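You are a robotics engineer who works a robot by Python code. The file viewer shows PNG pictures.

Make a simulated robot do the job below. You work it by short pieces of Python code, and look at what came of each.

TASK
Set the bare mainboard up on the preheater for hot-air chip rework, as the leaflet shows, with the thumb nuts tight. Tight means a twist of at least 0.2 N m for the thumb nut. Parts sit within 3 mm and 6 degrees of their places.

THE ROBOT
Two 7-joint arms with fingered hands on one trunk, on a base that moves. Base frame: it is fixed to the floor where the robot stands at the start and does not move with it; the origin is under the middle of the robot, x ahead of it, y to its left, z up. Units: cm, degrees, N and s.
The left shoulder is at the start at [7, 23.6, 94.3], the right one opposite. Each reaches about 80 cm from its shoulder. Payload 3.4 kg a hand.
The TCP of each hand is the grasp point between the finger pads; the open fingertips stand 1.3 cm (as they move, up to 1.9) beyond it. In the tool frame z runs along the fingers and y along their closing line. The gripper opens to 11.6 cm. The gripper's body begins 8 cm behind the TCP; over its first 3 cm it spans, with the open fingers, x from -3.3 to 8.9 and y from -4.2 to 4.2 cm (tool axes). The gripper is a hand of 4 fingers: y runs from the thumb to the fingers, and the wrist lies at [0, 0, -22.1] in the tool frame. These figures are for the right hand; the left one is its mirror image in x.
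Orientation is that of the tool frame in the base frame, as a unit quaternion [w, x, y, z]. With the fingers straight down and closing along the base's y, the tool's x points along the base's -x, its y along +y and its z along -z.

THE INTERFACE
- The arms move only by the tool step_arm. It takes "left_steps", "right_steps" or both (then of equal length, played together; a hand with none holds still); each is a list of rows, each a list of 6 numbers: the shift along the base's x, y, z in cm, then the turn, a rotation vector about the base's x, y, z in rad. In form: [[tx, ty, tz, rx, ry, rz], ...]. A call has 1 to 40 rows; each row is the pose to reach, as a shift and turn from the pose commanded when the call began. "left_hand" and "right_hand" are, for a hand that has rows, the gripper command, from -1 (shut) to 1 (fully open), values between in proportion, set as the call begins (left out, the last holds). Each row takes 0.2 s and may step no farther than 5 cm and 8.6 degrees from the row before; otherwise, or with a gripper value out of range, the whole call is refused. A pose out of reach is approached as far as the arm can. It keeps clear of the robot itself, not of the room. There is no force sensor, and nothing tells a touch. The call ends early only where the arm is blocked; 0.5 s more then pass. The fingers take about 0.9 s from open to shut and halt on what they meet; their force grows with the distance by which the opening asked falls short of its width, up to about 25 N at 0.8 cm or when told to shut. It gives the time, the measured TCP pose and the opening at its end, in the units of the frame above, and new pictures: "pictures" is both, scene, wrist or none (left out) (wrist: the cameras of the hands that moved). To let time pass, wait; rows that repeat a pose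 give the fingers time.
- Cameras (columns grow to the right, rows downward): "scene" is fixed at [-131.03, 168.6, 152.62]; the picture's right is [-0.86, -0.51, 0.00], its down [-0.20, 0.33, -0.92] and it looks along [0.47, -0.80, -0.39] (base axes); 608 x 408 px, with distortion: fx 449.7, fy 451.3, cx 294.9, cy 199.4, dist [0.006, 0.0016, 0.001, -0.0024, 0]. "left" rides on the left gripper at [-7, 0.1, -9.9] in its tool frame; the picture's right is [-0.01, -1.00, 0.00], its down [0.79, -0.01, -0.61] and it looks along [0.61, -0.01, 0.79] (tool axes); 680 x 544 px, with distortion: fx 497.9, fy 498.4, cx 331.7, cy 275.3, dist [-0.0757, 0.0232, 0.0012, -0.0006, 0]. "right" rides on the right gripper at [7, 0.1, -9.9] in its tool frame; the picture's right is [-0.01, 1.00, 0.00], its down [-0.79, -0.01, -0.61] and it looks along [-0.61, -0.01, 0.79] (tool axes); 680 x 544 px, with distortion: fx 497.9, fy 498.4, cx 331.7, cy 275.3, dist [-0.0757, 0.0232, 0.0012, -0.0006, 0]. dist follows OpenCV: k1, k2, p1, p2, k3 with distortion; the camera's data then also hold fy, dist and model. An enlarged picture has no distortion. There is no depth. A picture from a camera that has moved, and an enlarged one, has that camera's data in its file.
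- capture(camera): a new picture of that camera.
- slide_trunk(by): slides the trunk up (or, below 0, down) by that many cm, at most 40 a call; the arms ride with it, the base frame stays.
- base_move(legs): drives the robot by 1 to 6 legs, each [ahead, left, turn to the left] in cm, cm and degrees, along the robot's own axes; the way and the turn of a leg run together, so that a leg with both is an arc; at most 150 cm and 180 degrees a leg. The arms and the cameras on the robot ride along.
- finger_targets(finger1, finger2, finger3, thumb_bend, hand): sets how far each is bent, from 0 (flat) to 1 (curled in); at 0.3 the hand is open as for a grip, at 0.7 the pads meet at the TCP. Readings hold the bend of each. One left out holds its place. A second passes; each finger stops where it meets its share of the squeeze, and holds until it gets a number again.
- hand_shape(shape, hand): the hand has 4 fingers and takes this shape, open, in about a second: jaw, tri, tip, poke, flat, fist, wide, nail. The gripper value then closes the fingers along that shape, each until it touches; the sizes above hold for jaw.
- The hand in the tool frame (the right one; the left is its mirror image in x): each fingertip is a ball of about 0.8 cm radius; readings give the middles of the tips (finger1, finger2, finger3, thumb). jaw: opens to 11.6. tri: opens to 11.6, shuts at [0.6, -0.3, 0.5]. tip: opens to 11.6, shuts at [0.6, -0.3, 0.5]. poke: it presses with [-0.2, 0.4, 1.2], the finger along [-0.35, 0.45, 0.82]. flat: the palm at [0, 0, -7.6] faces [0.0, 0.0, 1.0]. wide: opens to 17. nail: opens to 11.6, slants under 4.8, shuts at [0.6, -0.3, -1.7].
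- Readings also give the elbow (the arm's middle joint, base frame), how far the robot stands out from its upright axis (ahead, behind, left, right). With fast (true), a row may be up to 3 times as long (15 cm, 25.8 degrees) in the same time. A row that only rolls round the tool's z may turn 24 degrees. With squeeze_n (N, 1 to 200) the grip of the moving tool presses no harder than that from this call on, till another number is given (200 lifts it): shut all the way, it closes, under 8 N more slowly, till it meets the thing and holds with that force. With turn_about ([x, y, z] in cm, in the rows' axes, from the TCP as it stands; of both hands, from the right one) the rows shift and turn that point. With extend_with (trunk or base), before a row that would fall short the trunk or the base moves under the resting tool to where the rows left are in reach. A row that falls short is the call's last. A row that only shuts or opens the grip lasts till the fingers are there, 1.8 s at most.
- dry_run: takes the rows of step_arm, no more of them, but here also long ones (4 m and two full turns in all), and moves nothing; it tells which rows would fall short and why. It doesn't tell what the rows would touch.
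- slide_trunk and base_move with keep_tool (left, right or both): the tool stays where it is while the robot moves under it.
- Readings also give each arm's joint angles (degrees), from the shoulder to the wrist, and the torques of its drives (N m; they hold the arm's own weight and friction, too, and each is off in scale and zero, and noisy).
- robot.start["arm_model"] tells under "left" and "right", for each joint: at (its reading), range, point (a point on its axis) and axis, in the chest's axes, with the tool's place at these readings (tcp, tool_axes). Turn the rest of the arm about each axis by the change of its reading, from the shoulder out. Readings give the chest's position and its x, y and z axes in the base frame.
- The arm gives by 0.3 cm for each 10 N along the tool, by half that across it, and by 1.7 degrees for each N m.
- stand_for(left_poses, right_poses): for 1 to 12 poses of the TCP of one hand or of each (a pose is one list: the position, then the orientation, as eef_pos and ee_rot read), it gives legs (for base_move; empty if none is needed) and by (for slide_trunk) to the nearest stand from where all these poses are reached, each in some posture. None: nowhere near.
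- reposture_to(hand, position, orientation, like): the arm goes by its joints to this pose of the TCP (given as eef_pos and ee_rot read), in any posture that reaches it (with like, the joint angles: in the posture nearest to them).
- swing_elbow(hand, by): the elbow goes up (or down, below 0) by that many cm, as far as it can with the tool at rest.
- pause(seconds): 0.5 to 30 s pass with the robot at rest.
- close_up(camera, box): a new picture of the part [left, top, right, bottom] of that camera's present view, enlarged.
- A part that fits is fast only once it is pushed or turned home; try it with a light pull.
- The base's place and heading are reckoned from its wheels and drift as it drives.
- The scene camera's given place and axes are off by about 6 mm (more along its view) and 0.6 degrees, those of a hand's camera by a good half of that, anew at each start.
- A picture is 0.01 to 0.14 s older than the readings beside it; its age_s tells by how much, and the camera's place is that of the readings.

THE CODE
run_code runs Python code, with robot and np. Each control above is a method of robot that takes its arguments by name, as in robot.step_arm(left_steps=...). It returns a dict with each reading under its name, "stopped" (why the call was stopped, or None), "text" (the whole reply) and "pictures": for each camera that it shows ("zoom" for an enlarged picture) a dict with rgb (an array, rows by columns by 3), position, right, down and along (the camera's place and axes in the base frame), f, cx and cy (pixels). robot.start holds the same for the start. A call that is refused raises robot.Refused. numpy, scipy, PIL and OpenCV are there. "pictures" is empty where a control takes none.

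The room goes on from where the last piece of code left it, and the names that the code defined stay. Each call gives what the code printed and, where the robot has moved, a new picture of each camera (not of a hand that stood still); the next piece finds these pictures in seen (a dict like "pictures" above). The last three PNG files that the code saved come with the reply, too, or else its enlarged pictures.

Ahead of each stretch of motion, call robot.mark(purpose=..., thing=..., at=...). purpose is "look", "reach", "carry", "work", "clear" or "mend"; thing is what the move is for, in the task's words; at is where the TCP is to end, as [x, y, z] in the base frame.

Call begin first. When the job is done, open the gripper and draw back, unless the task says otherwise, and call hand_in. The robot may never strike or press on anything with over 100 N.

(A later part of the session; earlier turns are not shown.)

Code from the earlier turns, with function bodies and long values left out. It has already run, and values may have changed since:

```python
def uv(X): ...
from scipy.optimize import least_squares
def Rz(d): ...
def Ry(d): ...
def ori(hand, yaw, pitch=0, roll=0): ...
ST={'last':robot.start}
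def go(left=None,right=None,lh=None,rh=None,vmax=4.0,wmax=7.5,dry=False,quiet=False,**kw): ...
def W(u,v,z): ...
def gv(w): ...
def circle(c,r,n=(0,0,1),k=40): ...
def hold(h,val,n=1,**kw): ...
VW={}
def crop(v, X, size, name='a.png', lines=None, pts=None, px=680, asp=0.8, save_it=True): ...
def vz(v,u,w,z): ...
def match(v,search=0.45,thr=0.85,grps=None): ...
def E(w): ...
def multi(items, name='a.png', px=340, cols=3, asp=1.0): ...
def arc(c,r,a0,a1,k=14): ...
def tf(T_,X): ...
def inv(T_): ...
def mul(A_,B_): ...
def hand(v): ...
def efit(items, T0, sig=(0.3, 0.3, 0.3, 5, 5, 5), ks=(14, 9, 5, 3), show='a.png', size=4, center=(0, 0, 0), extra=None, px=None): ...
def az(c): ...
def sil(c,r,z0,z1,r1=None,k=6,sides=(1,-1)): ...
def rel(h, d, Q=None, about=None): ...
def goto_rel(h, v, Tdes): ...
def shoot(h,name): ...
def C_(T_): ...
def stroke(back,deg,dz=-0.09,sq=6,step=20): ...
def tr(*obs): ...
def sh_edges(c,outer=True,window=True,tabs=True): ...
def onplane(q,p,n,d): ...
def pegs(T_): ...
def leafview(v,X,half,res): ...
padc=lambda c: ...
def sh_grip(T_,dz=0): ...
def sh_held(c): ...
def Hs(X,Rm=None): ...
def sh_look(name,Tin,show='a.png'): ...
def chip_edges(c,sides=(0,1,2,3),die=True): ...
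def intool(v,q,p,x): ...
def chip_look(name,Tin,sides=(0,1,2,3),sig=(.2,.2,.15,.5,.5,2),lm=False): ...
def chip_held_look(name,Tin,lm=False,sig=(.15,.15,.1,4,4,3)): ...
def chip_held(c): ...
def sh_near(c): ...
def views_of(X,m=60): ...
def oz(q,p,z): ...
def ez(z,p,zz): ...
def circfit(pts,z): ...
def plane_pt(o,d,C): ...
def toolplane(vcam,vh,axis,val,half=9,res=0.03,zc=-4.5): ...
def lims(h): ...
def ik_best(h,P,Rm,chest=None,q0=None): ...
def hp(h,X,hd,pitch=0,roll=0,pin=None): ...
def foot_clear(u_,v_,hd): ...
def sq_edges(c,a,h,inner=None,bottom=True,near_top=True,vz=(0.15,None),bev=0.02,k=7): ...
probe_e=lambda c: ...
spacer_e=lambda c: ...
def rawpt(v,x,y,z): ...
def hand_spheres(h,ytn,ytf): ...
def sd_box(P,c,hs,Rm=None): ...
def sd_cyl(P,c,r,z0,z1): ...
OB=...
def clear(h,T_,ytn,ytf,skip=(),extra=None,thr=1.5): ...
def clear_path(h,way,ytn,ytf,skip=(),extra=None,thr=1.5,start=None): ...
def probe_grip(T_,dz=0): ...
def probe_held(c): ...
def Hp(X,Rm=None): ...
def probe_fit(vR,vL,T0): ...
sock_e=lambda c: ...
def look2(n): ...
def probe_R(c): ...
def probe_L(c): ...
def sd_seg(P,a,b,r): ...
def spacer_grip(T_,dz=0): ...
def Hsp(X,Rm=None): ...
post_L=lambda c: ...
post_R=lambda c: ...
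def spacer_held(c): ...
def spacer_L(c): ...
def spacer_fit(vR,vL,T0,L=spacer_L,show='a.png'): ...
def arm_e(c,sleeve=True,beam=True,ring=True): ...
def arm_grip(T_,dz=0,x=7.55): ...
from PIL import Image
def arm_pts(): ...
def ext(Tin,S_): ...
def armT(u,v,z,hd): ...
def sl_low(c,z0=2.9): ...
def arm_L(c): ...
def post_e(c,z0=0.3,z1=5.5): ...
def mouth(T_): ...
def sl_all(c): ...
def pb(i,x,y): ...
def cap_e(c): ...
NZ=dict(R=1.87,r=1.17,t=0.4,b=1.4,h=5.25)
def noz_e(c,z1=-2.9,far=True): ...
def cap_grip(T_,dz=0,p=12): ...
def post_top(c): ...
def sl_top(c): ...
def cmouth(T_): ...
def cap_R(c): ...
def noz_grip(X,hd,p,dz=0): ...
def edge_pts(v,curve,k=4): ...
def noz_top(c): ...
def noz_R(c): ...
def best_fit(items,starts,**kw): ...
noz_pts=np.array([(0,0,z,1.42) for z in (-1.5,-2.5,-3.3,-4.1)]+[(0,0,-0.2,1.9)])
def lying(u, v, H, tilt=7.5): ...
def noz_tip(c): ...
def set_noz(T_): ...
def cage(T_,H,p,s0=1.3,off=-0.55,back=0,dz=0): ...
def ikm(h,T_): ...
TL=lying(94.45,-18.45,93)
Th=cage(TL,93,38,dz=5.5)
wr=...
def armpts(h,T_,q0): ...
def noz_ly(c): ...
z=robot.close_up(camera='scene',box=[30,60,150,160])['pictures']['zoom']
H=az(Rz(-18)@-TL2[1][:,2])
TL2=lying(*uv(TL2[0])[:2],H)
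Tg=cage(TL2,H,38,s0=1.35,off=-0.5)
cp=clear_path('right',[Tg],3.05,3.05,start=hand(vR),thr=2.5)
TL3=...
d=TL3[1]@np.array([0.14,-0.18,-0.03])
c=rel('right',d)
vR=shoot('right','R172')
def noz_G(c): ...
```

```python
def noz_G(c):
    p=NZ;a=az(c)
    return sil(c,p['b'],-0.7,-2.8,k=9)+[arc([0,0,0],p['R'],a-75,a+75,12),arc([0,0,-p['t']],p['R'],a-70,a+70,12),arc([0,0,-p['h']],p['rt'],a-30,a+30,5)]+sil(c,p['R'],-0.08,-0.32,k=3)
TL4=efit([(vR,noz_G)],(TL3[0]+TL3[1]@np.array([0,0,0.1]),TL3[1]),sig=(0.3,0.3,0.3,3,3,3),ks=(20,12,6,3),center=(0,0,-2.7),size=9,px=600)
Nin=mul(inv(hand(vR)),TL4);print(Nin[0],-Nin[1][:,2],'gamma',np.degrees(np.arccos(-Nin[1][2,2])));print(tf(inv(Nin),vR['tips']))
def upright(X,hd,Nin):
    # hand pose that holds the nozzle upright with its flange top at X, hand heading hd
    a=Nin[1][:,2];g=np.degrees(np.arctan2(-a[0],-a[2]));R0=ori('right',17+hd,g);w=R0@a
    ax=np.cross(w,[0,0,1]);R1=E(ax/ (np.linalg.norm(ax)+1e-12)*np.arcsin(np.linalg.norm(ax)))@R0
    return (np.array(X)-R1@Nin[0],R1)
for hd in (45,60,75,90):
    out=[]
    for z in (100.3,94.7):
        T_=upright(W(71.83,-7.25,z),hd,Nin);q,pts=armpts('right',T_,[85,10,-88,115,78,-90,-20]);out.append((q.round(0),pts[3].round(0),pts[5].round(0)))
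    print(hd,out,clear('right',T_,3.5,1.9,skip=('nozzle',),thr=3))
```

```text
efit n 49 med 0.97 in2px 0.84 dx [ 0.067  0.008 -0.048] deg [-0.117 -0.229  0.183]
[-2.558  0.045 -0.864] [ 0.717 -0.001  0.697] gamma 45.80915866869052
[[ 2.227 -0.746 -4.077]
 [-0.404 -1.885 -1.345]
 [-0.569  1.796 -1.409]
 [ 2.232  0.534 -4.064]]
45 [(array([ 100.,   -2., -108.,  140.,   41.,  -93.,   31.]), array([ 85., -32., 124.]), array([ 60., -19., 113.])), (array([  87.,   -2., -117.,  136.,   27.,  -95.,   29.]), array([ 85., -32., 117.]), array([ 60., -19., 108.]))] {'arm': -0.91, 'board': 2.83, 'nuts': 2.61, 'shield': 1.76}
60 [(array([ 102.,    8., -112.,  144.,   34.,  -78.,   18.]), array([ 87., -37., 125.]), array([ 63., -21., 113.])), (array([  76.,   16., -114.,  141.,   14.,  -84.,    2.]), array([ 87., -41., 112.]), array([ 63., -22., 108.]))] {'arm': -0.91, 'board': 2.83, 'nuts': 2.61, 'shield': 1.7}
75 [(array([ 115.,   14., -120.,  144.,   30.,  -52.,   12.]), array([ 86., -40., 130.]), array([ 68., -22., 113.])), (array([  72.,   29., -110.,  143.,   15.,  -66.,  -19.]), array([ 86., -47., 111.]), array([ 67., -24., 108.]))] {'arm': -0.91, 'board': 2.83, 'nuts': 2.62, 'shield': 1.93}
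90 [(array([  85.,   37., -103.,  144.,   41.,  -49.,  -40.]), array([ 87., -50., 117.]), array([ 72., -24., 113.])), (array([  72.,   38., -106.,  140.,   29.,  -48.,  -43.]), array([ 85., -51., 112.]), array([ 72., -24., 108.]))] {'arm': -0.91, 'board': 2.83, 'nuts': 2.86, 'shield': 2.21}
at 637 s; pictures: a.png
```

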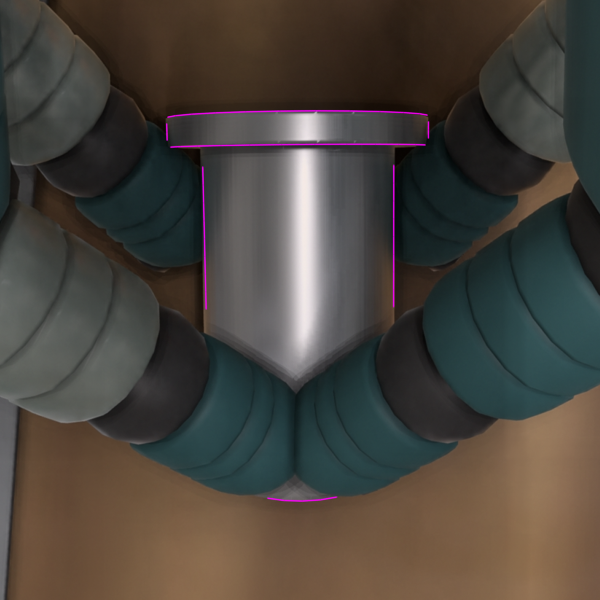

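```python
R0_=vR['R'];Tf=upright(W(90.5,-17,97.5),99,Nin);Rf=Tf[1]
ax=np.cross(R0_[:,2],Rf[:,2]);sw=ax/np.linalg.norm(ax)*np.arcsin(np.linalg.norm(ax))
M=(E(sw)@R0_).T@Rf;th=np.degrees(np.arctan2(M[1,0],M[0,0]))
if (Rz(-18)@R0_@Rz(th/2))[0,0]>0: th-=360*np.sign(th)
print('roll',th,'swing',np.degrees(np.linalg.norm(sw)))
def rw(k,X): 
    Rk=E(sw*k)@R0_@Rz(th*k);return (W(*X)-Rk@Nin[0],Rk)
n0=uv(TL4[0])
ways=[rw(0,n0+[-0.3,0,4]),rw(0.12,(92.5,-18,90.5)),rw(0.33,(91,-17.5,94.5)),rw(0.66,(90.5,-17,97)),rw(1,(90.5,-17,97.5))]
print(clear_path('right',ways,0.65,1.9,skip=('nozzle',),extra=ext(Nin,noz_pts),start=hand(vR),thr=3.5))
cs=[goto_rel('right',vR,w) for w in ways]
r=go(right=cs,dry=True,wmax=8.3)
q=ST['last']['right_joint angles']
more=[upright(W(78,-14,100),99,Nin),upright(W(71.83,-7.25,99.7),99,Nin),upright(W(71.83,-7.25,95.6),99,Nin)]
for w in ways+more:
    q,pts=armpts('right',w,q);fa=np.linspace(pts[3],pts[5],12);print(q.round(0),'elbow',pts[3].round(0),'wrist',pts[5].round(0),'forearm-leaflet %.1f'%(OB['leaflet'](fa).min()))
r=go(right=cs+[goto_rel('right',vR,w) for w in more],dry=True,wmax=20,vmax=10)
```

```text
roll -183.31852885794902 swing 8.39618074200075
[{'leaflet': 1.11, 'table': -0.25, 'heater': 2.78}, {'leaflet': 2.51}, {}, {}, {}]
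24 rows right hand would fall short: row 24 (row 24: joint 3, 5, 7 at its end (1 is at the shoulder); short by 0.2 cm and 18.0 degrees; another posture of the arm reaches the last pose; with extend_with the robot looks for a place from which the rows are in reach)
right fingertips at the last pose, as now bent (base frame): [[92.0, 9.5, 93.4], [89.7, 11.3, 96.1], [93.0, 13.1, 96.0], [93.1, 10.0, 93.4]]
[ 58.  50. -80. 103.  87. -47.  58.] elbow [ 82. -57. 110.] wrist [ 95. -30. 104.] forearm-leaflet 10.0
[ 62.  53. -79. 113.  86. -50.  43.] elbow [ 82. -58. 112.] wrist [ 92. -30. 109.] forearm-leaflet 14.3
[ 64.  58. -77. 121.  87. -50.   9.] elbow [ 81. -60. 113.] wrist [ 90. -31. 111.] forearm-leaflet 17.8
[ 62.  62. -75. 123.  92. -49. -57.] elbow [ 80. -61. 113.] wrist [ 90. -33. 112.] forearm-leaflet 17.8
[  57.   61.  -71.  117.   99.  -49. -129.] elbow [ 80. -61. 112.] wrist [ 93. -34. 110.] forearm-leaflet 14.8
[ 54.  61. -71. 141.  74. -49. -97.] elbow [ 79. -61. 112.] wrist [ 80. -31. 113.] forearm-leaflet 26.9
[ 52.  40. -76. 141.  52. -60. -76.] elbow [ 82. -53. 106.] wrist [ 74. -24. 113.] forearm-leaflet 22.1
[ 47.  41. -80. 138.  46. -55. -79.] elbow [ 81. -54. 105.] wrist [ 74. -24. 109.] forearm-leaflet 22.6
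13 rows right hand would fall short: row 11, 12, 13 (row 11: joint 3, 7 at its end (1 is at the shoulder); short by 0.9 cm and 37.0 degrees; another posture of the arm reaches the last pose; with extend_with the robot looks for a place from which the rows are in reach)
right fingertips at the last pose, as now bent (base frame): [[71.2, 13.0, 91.5], [68.9, 14.8, 94.2], [72.3, 16.5, 94.1], [72.3, 13.5, 91.5]]
at 637 s; pictures: scene
```

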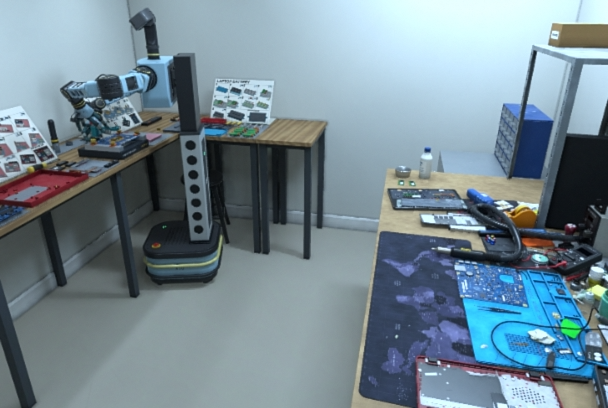

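```python
r=go(right=cs[:3],dry=True,wmax=7)
if 'every row' in r['text']:
    robot.mark(purpose='mend',thing='nozzle (lift and turn it upright)',at=[float(x) for x in cs[-1][0]])
    go(right=cs[:3],vmax=2.0,wmax=7)
    v1=shoot('right','R173')
    T_=efit([(v1,noz_G)],mul(hand(v1),Nin),sig=(0.3,0.3,0.3,3,3,3),ks=(20,12,6,3),center=(0,0,-2.7),size=9,px=600)
    N2=mul(inv(hand(v1)),T_);print(N2[0],'gamma',np.degrees(np.arccos(-N2[1][2,2])));print(tf(inv(N2),v1['tips']))
    r=go(right=cs[3:],dry=True,wmax=7)
```

```text
10 rows every row is in reach
right fingertips at the last pose, as now bent (base frame): [[87.9, 12.8, 95.3], [91.7, 13.8, 94.8], [90.9, 10.8, 92.6], [87.6, 11.9, 94.7]]
t 639.5 stopped None
right [89.61 12.07 94.64] err [0.036 0.117 0.091] rot err [ 0.145  0.132 -0.107] w 0.63 q [64.6, 58.1, -77.6, 121.9, 87.7, -50.2, 9.2]
efit n 38 med 1.24 in2px 0.82 dx [-0.073 -0.037  0.138] deg [-0.89  -2.872 -1.896]
[-2.444  0.077 -0.972] gamma 42.25870603225814
[[ 2.319 -0.722 -3.933]
 [-0.475 -1.856 -1.366]
 [-0.64   1.824 -1.45 ]
 [ 2.321  0.558 -3.923]]
18 rows every row is in reach
right fingertips at the last pose, as now bent (base frame): [[92.0, 9.5, 93.4], [89.7, 11.3, 96.1], [93.0, 13.1, 96.0], [93.1, 10.0, 93.4]]
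at 642 s; pictures: scene, right, a.png
```

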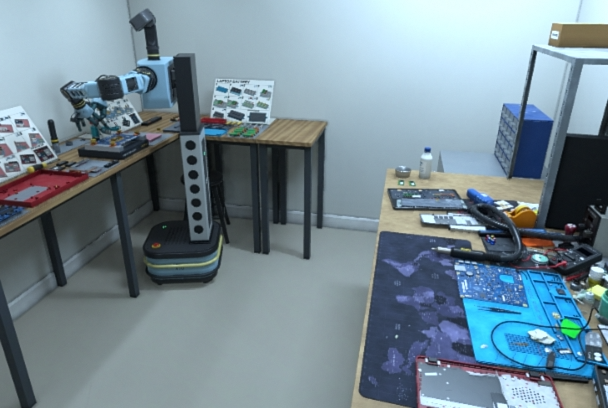

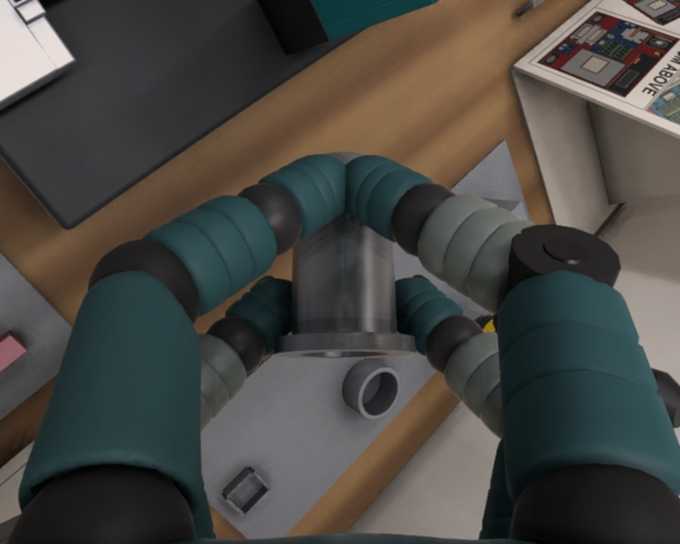

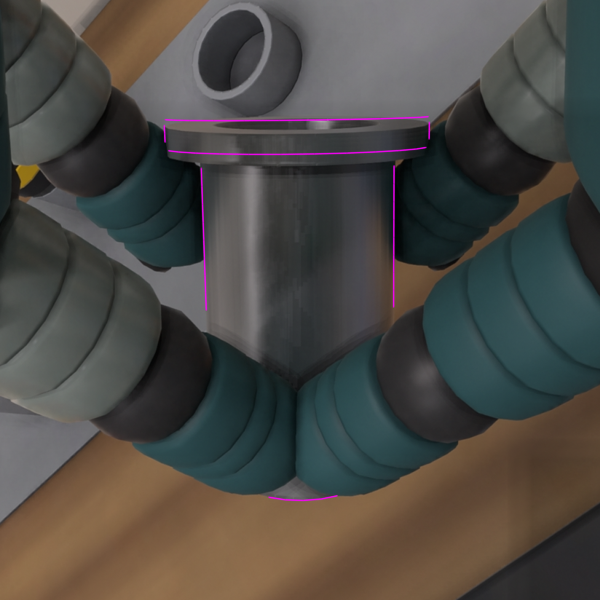

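```python
def noz_H(c):
    p=NZ;a=az(c)
    cs=sil(c,p['b'],-1.0,-2.8,k=9)+[arc([0,0,0],p['R'],a-75,a+75,12),arc([0,0,-p['t']],p['R'],a-70,a+70,12)]+sil(c,p['R'],-0.08,-0.32,k=3)
    if c[2]>0.6: cs+=[arc([0,0,0],p['R'],a+110,a+250,12),arc([0,0,0],p['r'],a+120,a+240,8),arc([0,0,0],p['r'],a-60,a+60,8)]
    return cs
def refit(v,Nin,show='a.png',rng=(0,4,8,12,16)):
    st=[]
    for g in rng:
        Q=Ry(-g);piv=np.array([-1.9,0,0.45]);
        for dx in (0,0.15,0.3): st.append(mul(hand(v),(piv+Q@(Nin[0]-piv)+[dx,0,0],Q@Nin[1])))
    T_=best_fit([(v,noz_H)],st,sig=(0.3,0.3,0.3,3,3,3),ks=(12,6,3),center=(0,0,-2.2),size=9,px=600,show=show)
    N2=mul(inv(hand(v)),T_);print(N2[0],'gamma',np.degrees(np.arccos(-N2[1][2,2])));print(tf(inv(N2),v['tips']));return N2
N1=refit(v1,Nin,show='b.png')
v2=shoot('right','R174')
N2=refit(v2,N1)
```

```text
score 10.6 efit n 74 med 0.87 in2px 0.76 dx [-0.003 -0.007  0.011] deg [-0.163 -0.233 -0.219]
[-2.299  0.072 -0.984] gamma 40.21131075547793
[[ 2.342 -0.713 -3.764]
 [-0.538 -1.862 -1.3  ]
 [-0.714  1.818 -1.385]
 [ 2.339  0.567 -3.752]]
score 10.4 efit n 71 med 0.62 in2px 0.79 dx [-0.004 -0.004  0.007] deg [-0.1   -0.027 -0.104]
[-2.293  0.071 -0.993] gamma 39.978535492024776
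[[ 2.35  -0.704 -3.757]
 [-0.536 -1.864 -1.305]
 [-0.725  1.815 -1.39 ]
 [ 2.342  0.576 -3.745]]
at 645 s; pictures: b.png, a.png
```

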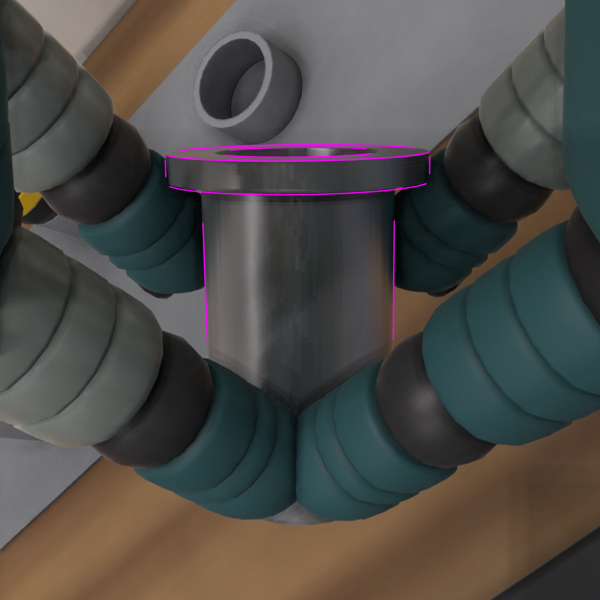

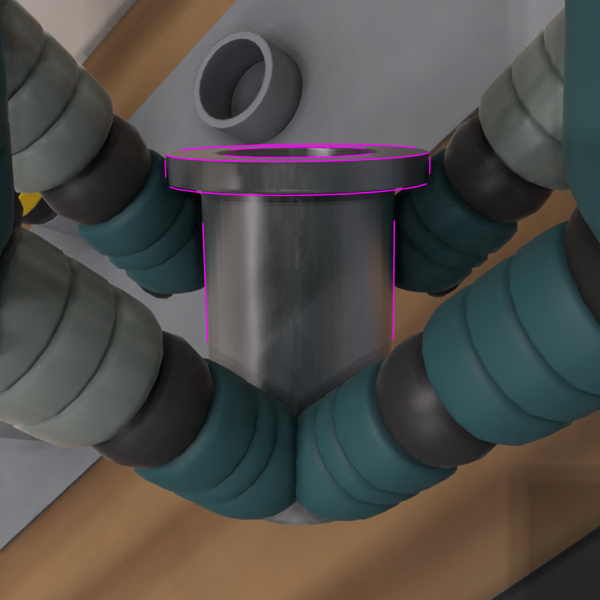

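```python
Nin=N2
Tf=upright(W(89.5,-17,98.5),99,Nin)
wm=rw(0.66,(90.3,-17,97))
ways=[wm,Tf]
print(clear_path('right',ways,0.65,1.9,skip=('nozzle',),extra=ext(Nin,noz_pts),start=hand(v2),thr=3.5))
cs=[goto_rel('right',v2,w) for w in ways]
r=go(right=cs,dry=True,wmax=8.3)
if 'every row' in r['text']:
    robot.mark(purpose='mend',thing='nozzle (turn it upright)',at=[float(x) for x in cs[-1][0]])
    go(right=cs,vmax=2.0,wmax=8.3)
    vR=shoot('right','R175')
    N3=refit(vR,Nin,rng=(-4,0,4,8))
    print(Rz(-18)@(vR['R']@N3[1][:,2]))
```

```text
[{}, {}]
15 rows every row is in reach
right fingertips at the last pose, as now bent (base frame): [[91.1, 9.1, 94.7], [88.6, 11.1, 97.2], [92.0, 12.9, 97.1], [92.1, 9.6, 94.7]]
t 651.1 stopped None
right [91.33 10.44 96.26] err [ 0.217 -0.004  0.063] rot err [ 0.159 -0.08   0.266] w 0.63 q [65.0, 60.8, -74.4, 120.5, 95.0, -54.3, -119.9]
score 11.1 efit n 70 med 0.97 in2px 0.87 dx [-0.002  0.001 -0.001] deg [ 0.004 -0.036  0.295]
[-2.265  0.071 -1.026] gamma 40.9369933060503
[[ 2.239 -0.716 -3.804]
 [-0.615 -1.857 -1.306]
 [-0.776  1.823 -1.382]
 [ 2.241  0.564 -3.79 ]]
[-0.006  0.013  1.   ]
at 653 s; pictures: scene, right, a.png
```

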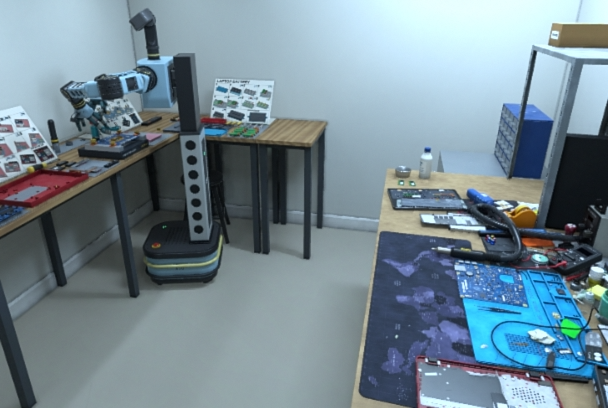

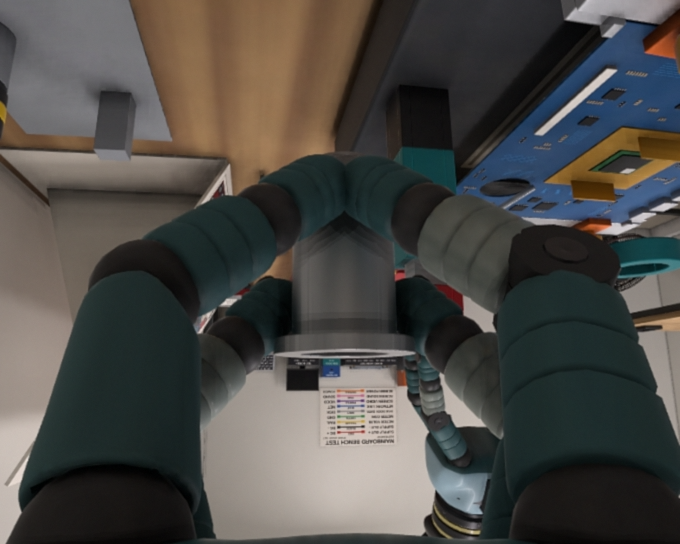

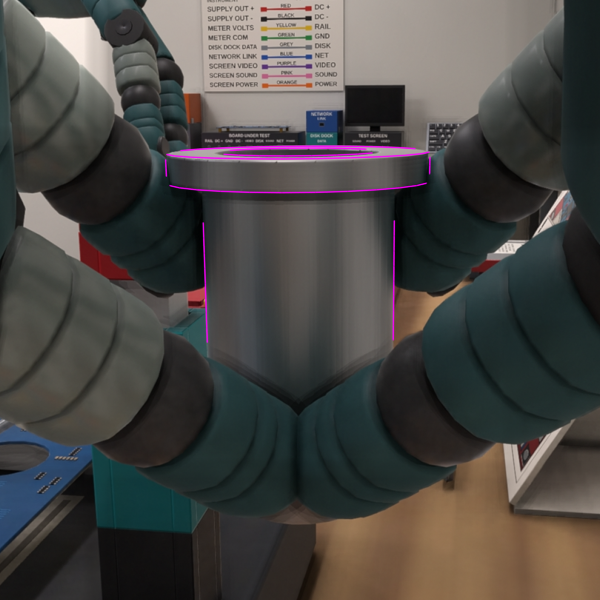

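```python
Nin=N3
ways=[upright(W(80,-15.5,100),99,Nin),upright(W(73.5,-10,100.2),99,Nin),upright(W(71.83,-7.25,99.6),99,Nin)]
cp=clear_path('right',ways,0.65,1.9,skip=('nozzle',),extra=ext(Nin,noz_pts),start=hand(vR),thr=3.5);print(cp)
cs=[goto_rel('right',vR,w) for w in ways]
r=go(right=cs+[goto_rel('right',vR,upright(W(71.83,-7.25,95.5),99,Nin))],dry=True,vmax=2)
if 'every row' in r['text'] and min(min(o.values(),default=9) for o in cp)>0.5:
    robot.mark(purpose='carry',thing='nozzle',at=[float(x) for x in cs[-1][0]])
    go(right=cs,vmax=2.0)
    vR,vL=look2(176)
    Tw=mul(hand(vR),Nin);print(uv(Tw[0]))
    multi([(vL,W(71.83,-7.25,96.5),11),(vR,W(71.83,-7.25,96.5),11)],'a.png',px=750)
```

```text
[{}, {'arm': 1.42}, {'arm': 0.66}]
13 rows every row is in reach
right fingertips at the last pose, as now bent (base frame): [[71.0, 13.0, 91.7], [68.6, 15.0, 94.2], [72.0, 16.8, 94.1], [72.1, 13.5, 91.7]]
t 657.8 stopped None
right [71.16 14.49 97.5 ] err [0.029 0.137 0.222] rot err [-0.195  0.107  0.444] w 0.63 q [65.1, 36.5, -82.6, 139.9, 57.4, -61.5, -68.7]
R176 n 6 med 0.30 out 0 d_est [ 0.15  -0.138 -0.11 ] [-0.019 -0.175  0.052] d_cmd [0.171 0.038 0.095] [-0.175 -0.073  0.441]
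L176 n 32 med 0.17 out 0 d_est [ 0.079  0.024 -0.133] [0.021 0.023 0.137] d_cmd [ 0.075  0.125 -0.073] [ 0.101 -0.098  0.111]
[71.885 -7.237 99.682]
at 661 s; pictures: scene, right, a.png
```

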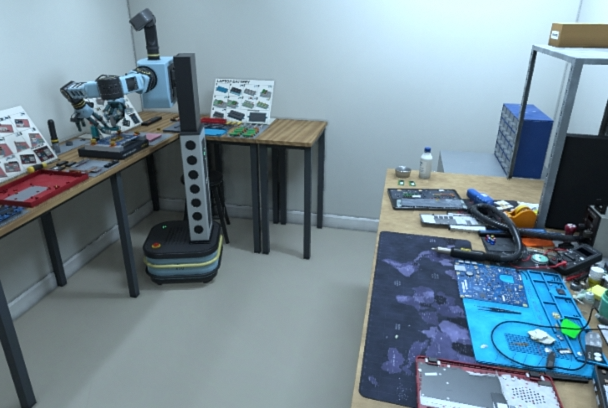

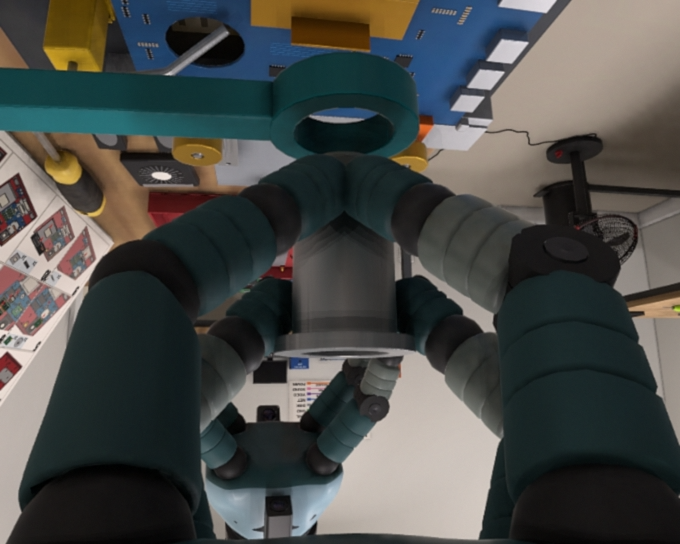

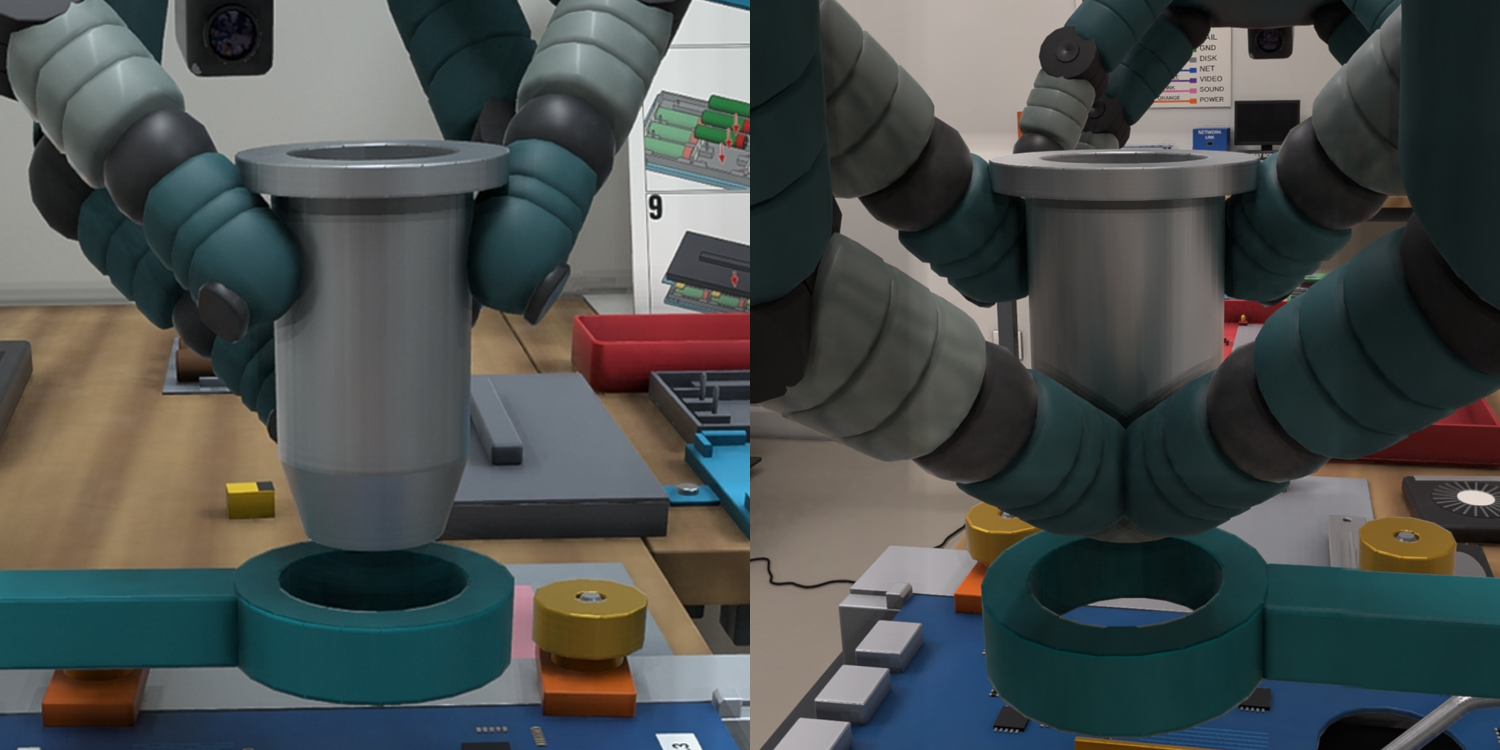

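```python
def ring_e(c):
    a=az(c);return [arc([0,0,0],1.42,a-70,a+70,12),arc([0,0,0],2.08,a-55,a+55,10),arc([0,0,-1.2],2.08,a-55,a+55,10)]
# sizes of the ring from the unobstructed earlier views
for n in ['R169','L169']:
    v=VW[n];out=[]
    for r in (1.45,2.15):
        p=edge_pts(v,circle(W(71.83,-7.27,93.38),r,k=72),12 if n[0]=='R' else 8);P=np.array([uv(vz(v,*q,93.38))[:2] for q in p])
        s=least_squares(lambda x:np.linalg.norm(P-x[:2],axis=1)-x[2],np.r_[P.mean(0),r],loss='cauchy',f_scale=0.03);out.append(s.x)
    print(n,out)
def ring_e(c,far=False):
    a=az(c);cs=[arc([0,0,0],RG['r'],a-80,a+80,12),arc([0,0,0],RG['R'],a-55,a+55,10),arc([0,0,-1.2],RG['R'],a-55,a+55,10)]
    if far: cs+=[arc([0,0,0],RG['r'],a+100,a+260,12),arc([0,0,0],RG['R'],a+125,a+235,10)]
    return cs
RG=dict(r=1.45,R=2.12)
TRg=efit([(VW['L169'],lambda c:ring_e(c,True)),(VW['R169'],lambda c:[arc([0,0,0],RG['r'],az(c)+40,az(c)+320,20),arc([0,0,0],RG['R'],az(c)+170,az(c)+300,12)]),(vR,ring_e)],(W(71.83,-7.27,93.38),np.eye(3)),sig=(0.3,0.3,0.2,0.5,0.5,0.01),ks=(14,8,4,3),size=6,px=500)
print(uv(TRg[0]),Rz(-18)@TRg[1][:,2])
def noz_Lv(c):
    p=NZ;a=az(c)
    return sil(c,p['b'],-3.0,-p['c']+0.1,k=6)+sil(c,p['b'],-p['c']-0.1,-p['h']+0.1,r1=p['rt']+0.03)+[arc([0,0,-p['h']],p['rt'],a-60,a+60,8),arc([0,0,0],p['R'],a-75,a+75,12),arc([0,0,-p['t']],p['R'],a-70,a+70,12),arc([0,0,0],p['R'],a+110,a+250,12)]
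Tw=efit([(vL,noz_Lv),(vR,noz_H)],Tw,sig=(0.3,0.3,0.3,3,3,0.01),ks=(12,6,3),center=(0,0,-2.7),size=8,px=600,show='b.png')
print(uv(Tw[0]),Rz(-18)@Tw[1][:,2],'tip',uv(tf(Tw,[0,0,-5.45])[0]))
```

```text
R169 [array([71.802, -7.337,  1.456]), array([71.794, -7.335,  2.176])]
L169 [array([71.844, -7.199,  1.448]), array([71.875, -7.117,  2.184])]
efit n 117 med 0.85 in2px 0.92 dx [ 0.009 -0.059 -0.059] deg [ 0.27  -0.077 -0.   ]
[71.82  -7.329 93.321] [-0.003 -0.004  1.   ]
efit n 133 med 0.83 in2px 0.77 dx [-0.076  0.166 -0.036] deg [ 0.907  0.265 -0.   ]
[71.864 -7.056 99.647] [ 0.002 -0.011  1.   ] tip [71.853 -6.995 94.197]
at 661 s; pictures: a.png, b.png
```

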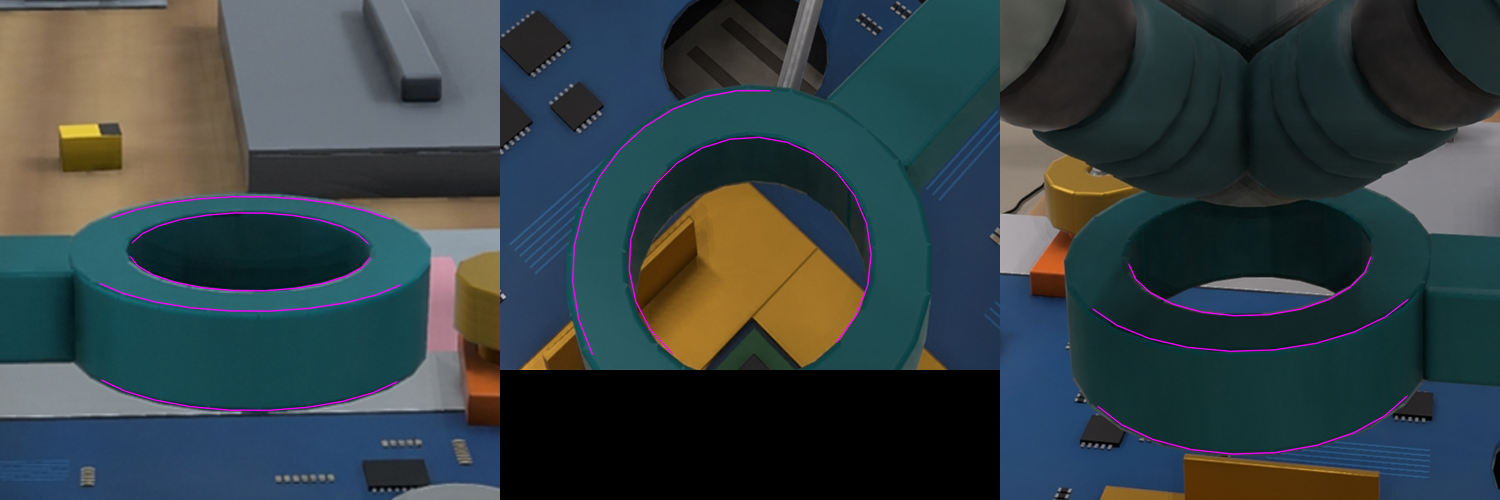

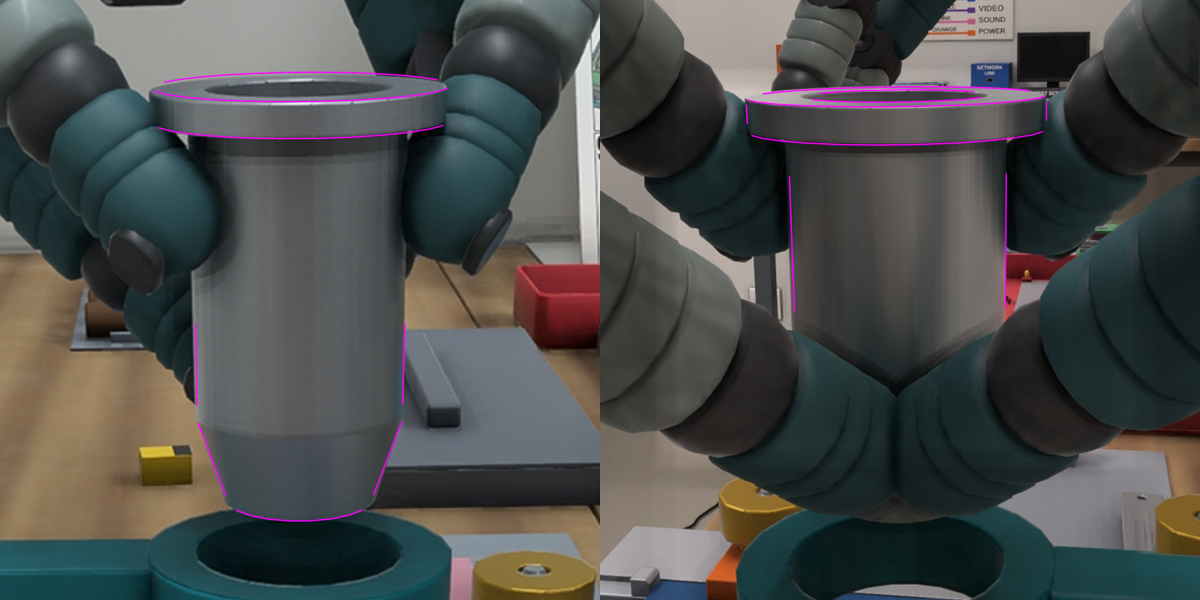

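```python
Nin=mul(inv(hand(vR)),(Tw[0]+W(0,-0.06,0),Tw[1]))
c1=rel('right',W(-0.03,-0.23,-0.5));c2=rel('right',W(-0.03,-0.23,-1.5))
robot.mark(purpose='carry',thing='nozzle into the ring',at=[float(x) for x in c2[0]])
go(right=[c1,c2],vmax=0.4)
vR,vL=look2(177)
def noz_L2(c):
    p=NZ;a=az(c)
    return sil(c,p['b'],-3.0,-p['c']+0.1,k=6)+[arc([0,0,0],p['R'],a-75,a+75,12),arc([0,0,-p['t']],p['R'],a-70,a+70,12),arc([0,0,0],p['R'],a+110,a+250,12)]
Tw=efit([(vL,noz_L2),(vR,noz_H)],mul(hand(vR),Nin),sig=(0.3,0.3,0.3,3,3,0.01),ks=(12,6,3),center=(0,0,-3.5),size=8,px=700)
print(uv(Tw[0]),Rz(-18)@Tw[1][:,2],'tip',uv(tf(Tw,[0,0,-5.45])[0]),uv(mul(hand(vR),Nin)[0]))
print([uv(p) for p in tf(hand(vR),vR['tips'])])
```

```text
t 662.8 stopped None
right [71.12 14.27 95.76] err [-0.054  0.146 -0.018] rot err [-0.161 -0.041  0.389] w 0.63 q [63.2, 37.2, -84.7, 139.4, 54.4, -59.9, -69.4]
R177 n 13 med 0.30 out 1 d_est [ 0.133 -0.08  -0.02 ] [-0.097  0.023 -0.046] d_cmd [ 0.131  0.11  -0.021] [-0.225  0.007  0.383]
L177 n 32 med 0.16 out 0 d_est [ 0.076  0.023 -0.127] [0.022 0.021 0.139] d_cmd [ 0.082  0.119 -0.068] [ 0.102 -0.097  0.113]
efit n 122 med 1.05 in2px 0.80 dx [ 0.032 -0.106  0.015] deg [ 0.356  0.052 -0.   ]
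[71.821 -7.375 98.045] [ 0.003 -0.017  1.   ] tip [71.807 -7.282 92.596] [71.823 -7.265 98.03 ]
[array([71.44 , -9.725, 94.276]), array([69.912, -7.05 , 96.766]), array([73.532, -6.365, 96.672]), array([72.707, -9.544, 94.284])]
at 663 s; pictures: scene, right, a.png
```

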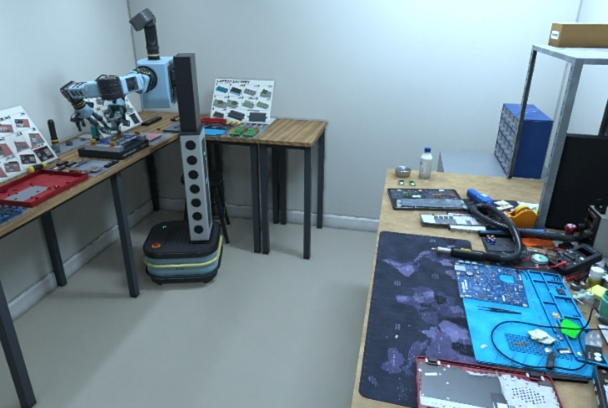

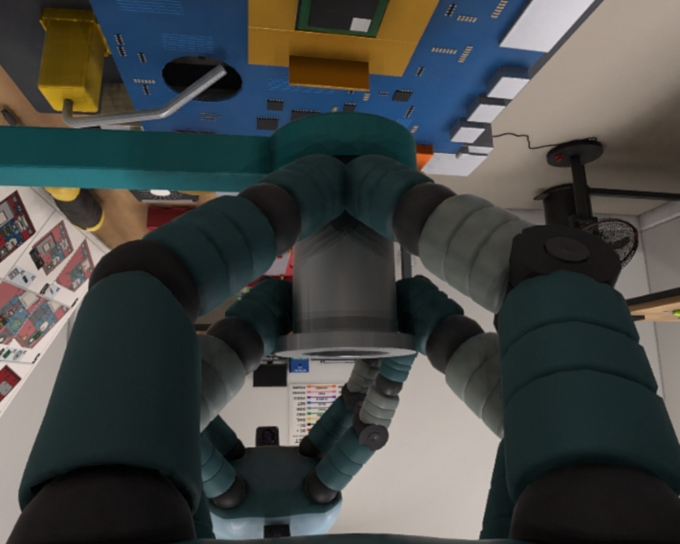

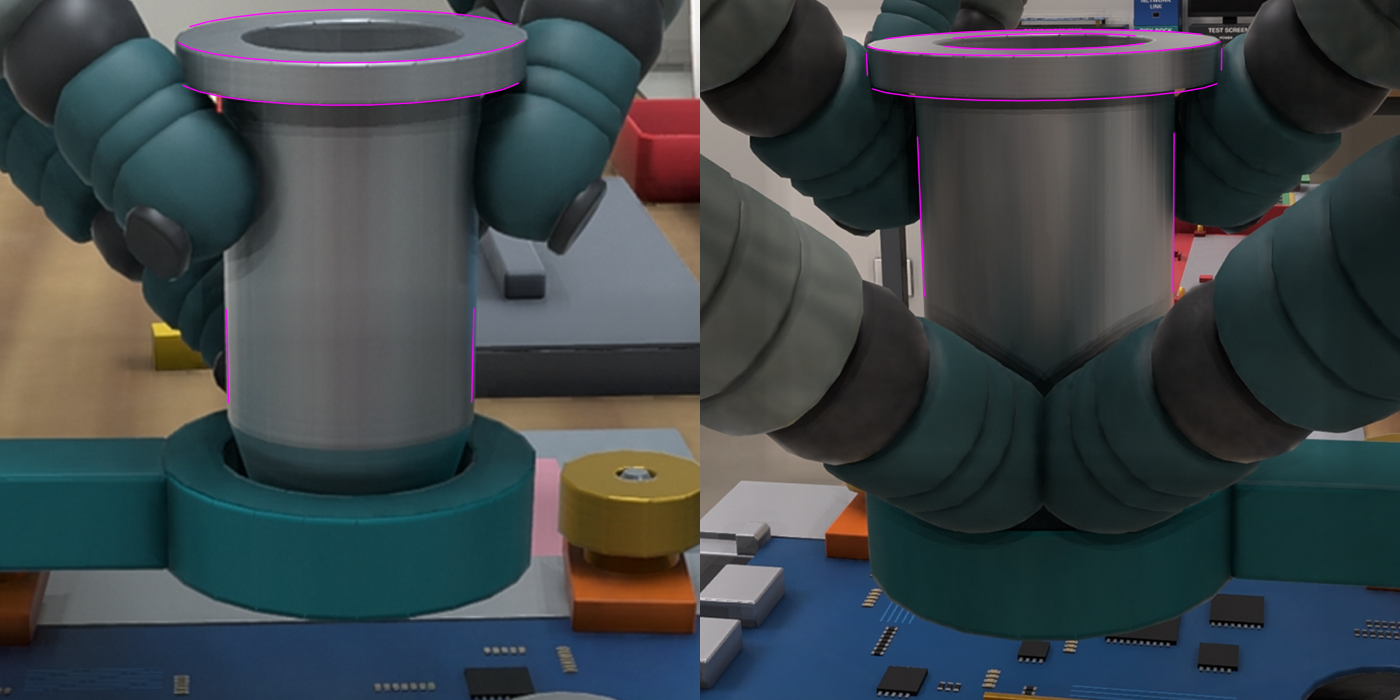

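```python
Tn=(vR['P']+[0,0,-2.45],vR['R'])
cp=clear_path('right',[Tn],2.7,1.85,skip=('nozzle',),start=hand(vR),thr=2.5);print(cp)
if min(cp[0].values())>0.0:
    c=rel('right',W(0,0,-2.45))
    robot.mark(purpose='carry',thing='nozzle into the ring',at=[float(x) for x in c[0]])
    r=robot.finger_targets(finger1=0.57,thumb_bend=0.57,finger2=0.7,finger3=0.7,hand='right');ST['last']=r;print(r['clock'],r['right_fingertips'],r['right_bend'])
    tp=np.array(r['right_fingertips'])
    if tp[0,1]>2.3 and tp[3,1]<-2.3:
        go(right=[c],vmax=0.5)
    vR,vL=look2(178)
    multi([(vL,W(71.83,-7.3,94),10),(vR,W(71.83,-7.3,94),10)],'a.png',px=700)
    print([uv(p) for p in tf(hand(vR),vR['tips'])])
```

```text
[{'arm': 0.03}]
664.1 [[1.87, 1.13, 0.27], [-1.93, 2.02, 0.52], [-1.88, -1.92, 0.59], [1.92, -1.14, 0.34]] [0.68, 0.61, 0.62, 0.66]
R178 n 12 med 0.29 out 1 d_est [ 0.134 -0.082 -0.012] [-0.074 -0.014 -0.035] d_cmd [ 0.11   0.127 -0.032] [-0.218  0.055  0.428]
L178 n 32 med 0.16 out 0 d_est [ 0.074  0.019 -0.125] [0.022 0.02  0.136] d_cmd [ 0.075  0.125 -0.065] [ 0.101 -0.098  0.111]
[array([71.084, -9.785, 94.383]), array([69.786, -6.894, 96.675]), array([73.686, -6.331, 96.568]), array([73.33 , -9.457, 94.285])]
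at 664 s; pictures: scene, a.png
```

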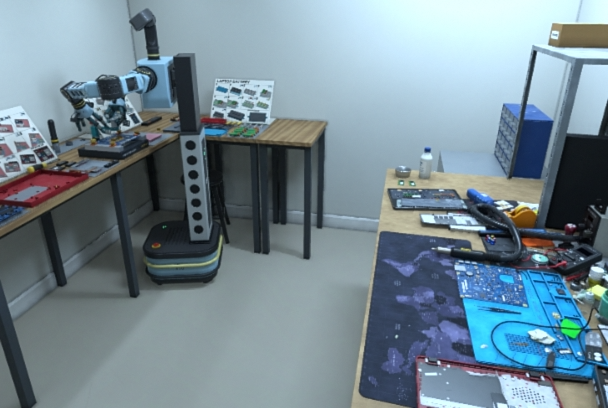

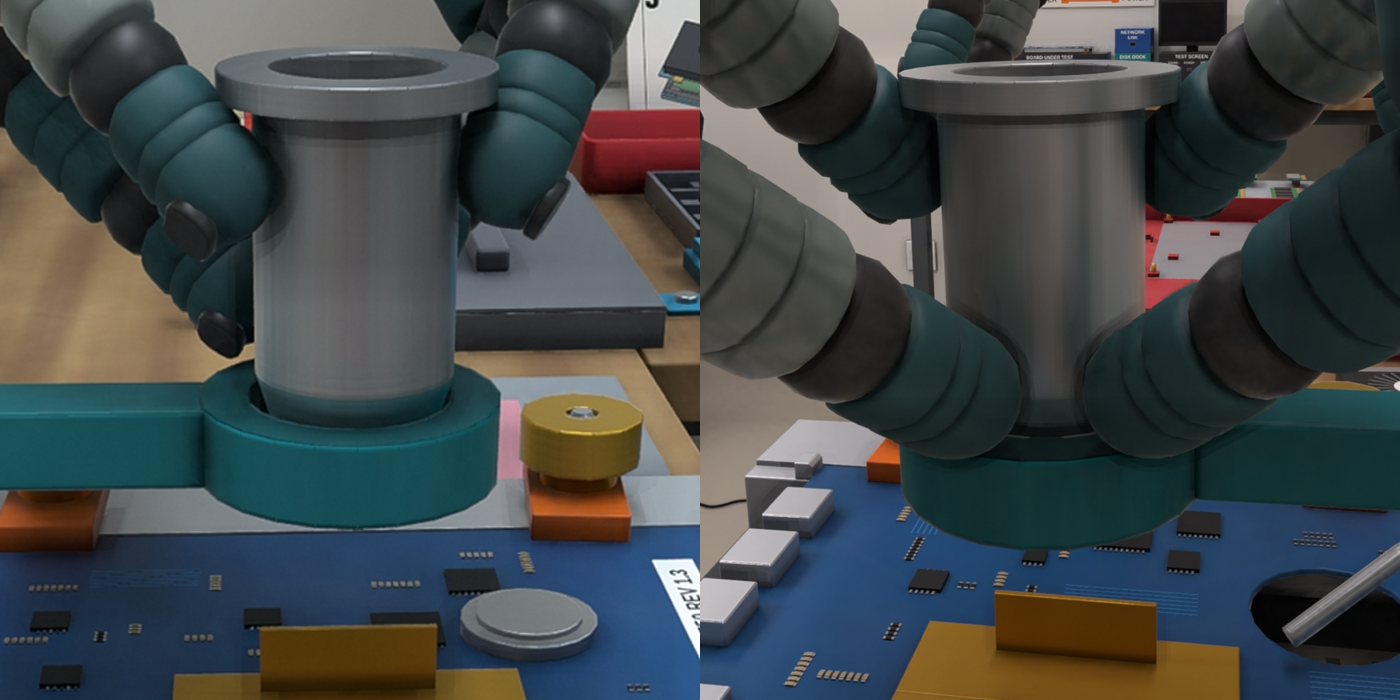

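```python
print(r['text'][:600])
r=robot.finger_targets(finger1=0.55,thumb_bend=0.55,hand='right');ST['last']=r;print(r['clock'],r['right_fingertips'],r['right_bend'])
vR,vL=look2(179)
multi([(vL,W(71.83,-7.3,94),10),(vR,W(71.83,-7.3,94),10)],'a.png',px=700)
print([uv(p) for p in tf(hand(vR),vR['tips'])])
```

```text
clock: 664.1
left_eef_pos: [67.09, 30.22, 97.02]
left_ee_rot: [0.142, 0.772, -0.591, 0.186]
left_gripper_width: 11.55
left_shape: jaw
left_bend: [0.3, 0.3, 0.3, 0.3]
left_fingertips: [[-1.88, 6.6, 0.47], [1.86, 6.63, 0.52], [1.99, -6.54, 0.5], [-1.82, -6.63, 0.47]]
left_joint angles: [112.2, 82.8, -118.7, 127.3, -66.5, 72.6, 19.2]
left_joint torques: [6.26, -2.96, 5.88, 0.19, 0.26, -0.09, 0.07]
left_elbow: [33.69, 41.62, 120.33]
right_eef_pos: [71.1, 14.29, 95.74]
right_ee_rot: [-0.181, 0.796, -0.496, -0.297]
right_gripper_width: 0.85
right_shape: fingers
right_bend: [0.68, 0.61, 0.62, 0.66]
r
665.1 [[1.93, 1.93, 0.55], [-1.9, 2.24, 0.49], [-1.88, -1.92, 0.59], [1.9, -2.39, 0.54]] [0.62, 0.6, 0.62, 0.59]
R179 n 11 med 0.23 out 1 d_est [ 0.137 -0.085 -0.011] [-0.069 -0.022 -0.043] d_cmd [ 0.113  0.125 -0.031] [-0.211  0.045  0.418]
L179 n 32 med 0.15 out 0 d_est [ 0.075  0.021 -0.125] [0.021 0.02  0.136] d_cmd [ 0.076  0.122 -0.066] [ 0.101 -0.098  0.11 ]
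[array([70.273, -9.764, 94.137]), array([69.577, -6.969, 96.681]), array([73.688, -6.335, 96.57 ]), array([74.548, -9.141, 94.141])]
at 665 s; pictures: scene, right, a.png
```

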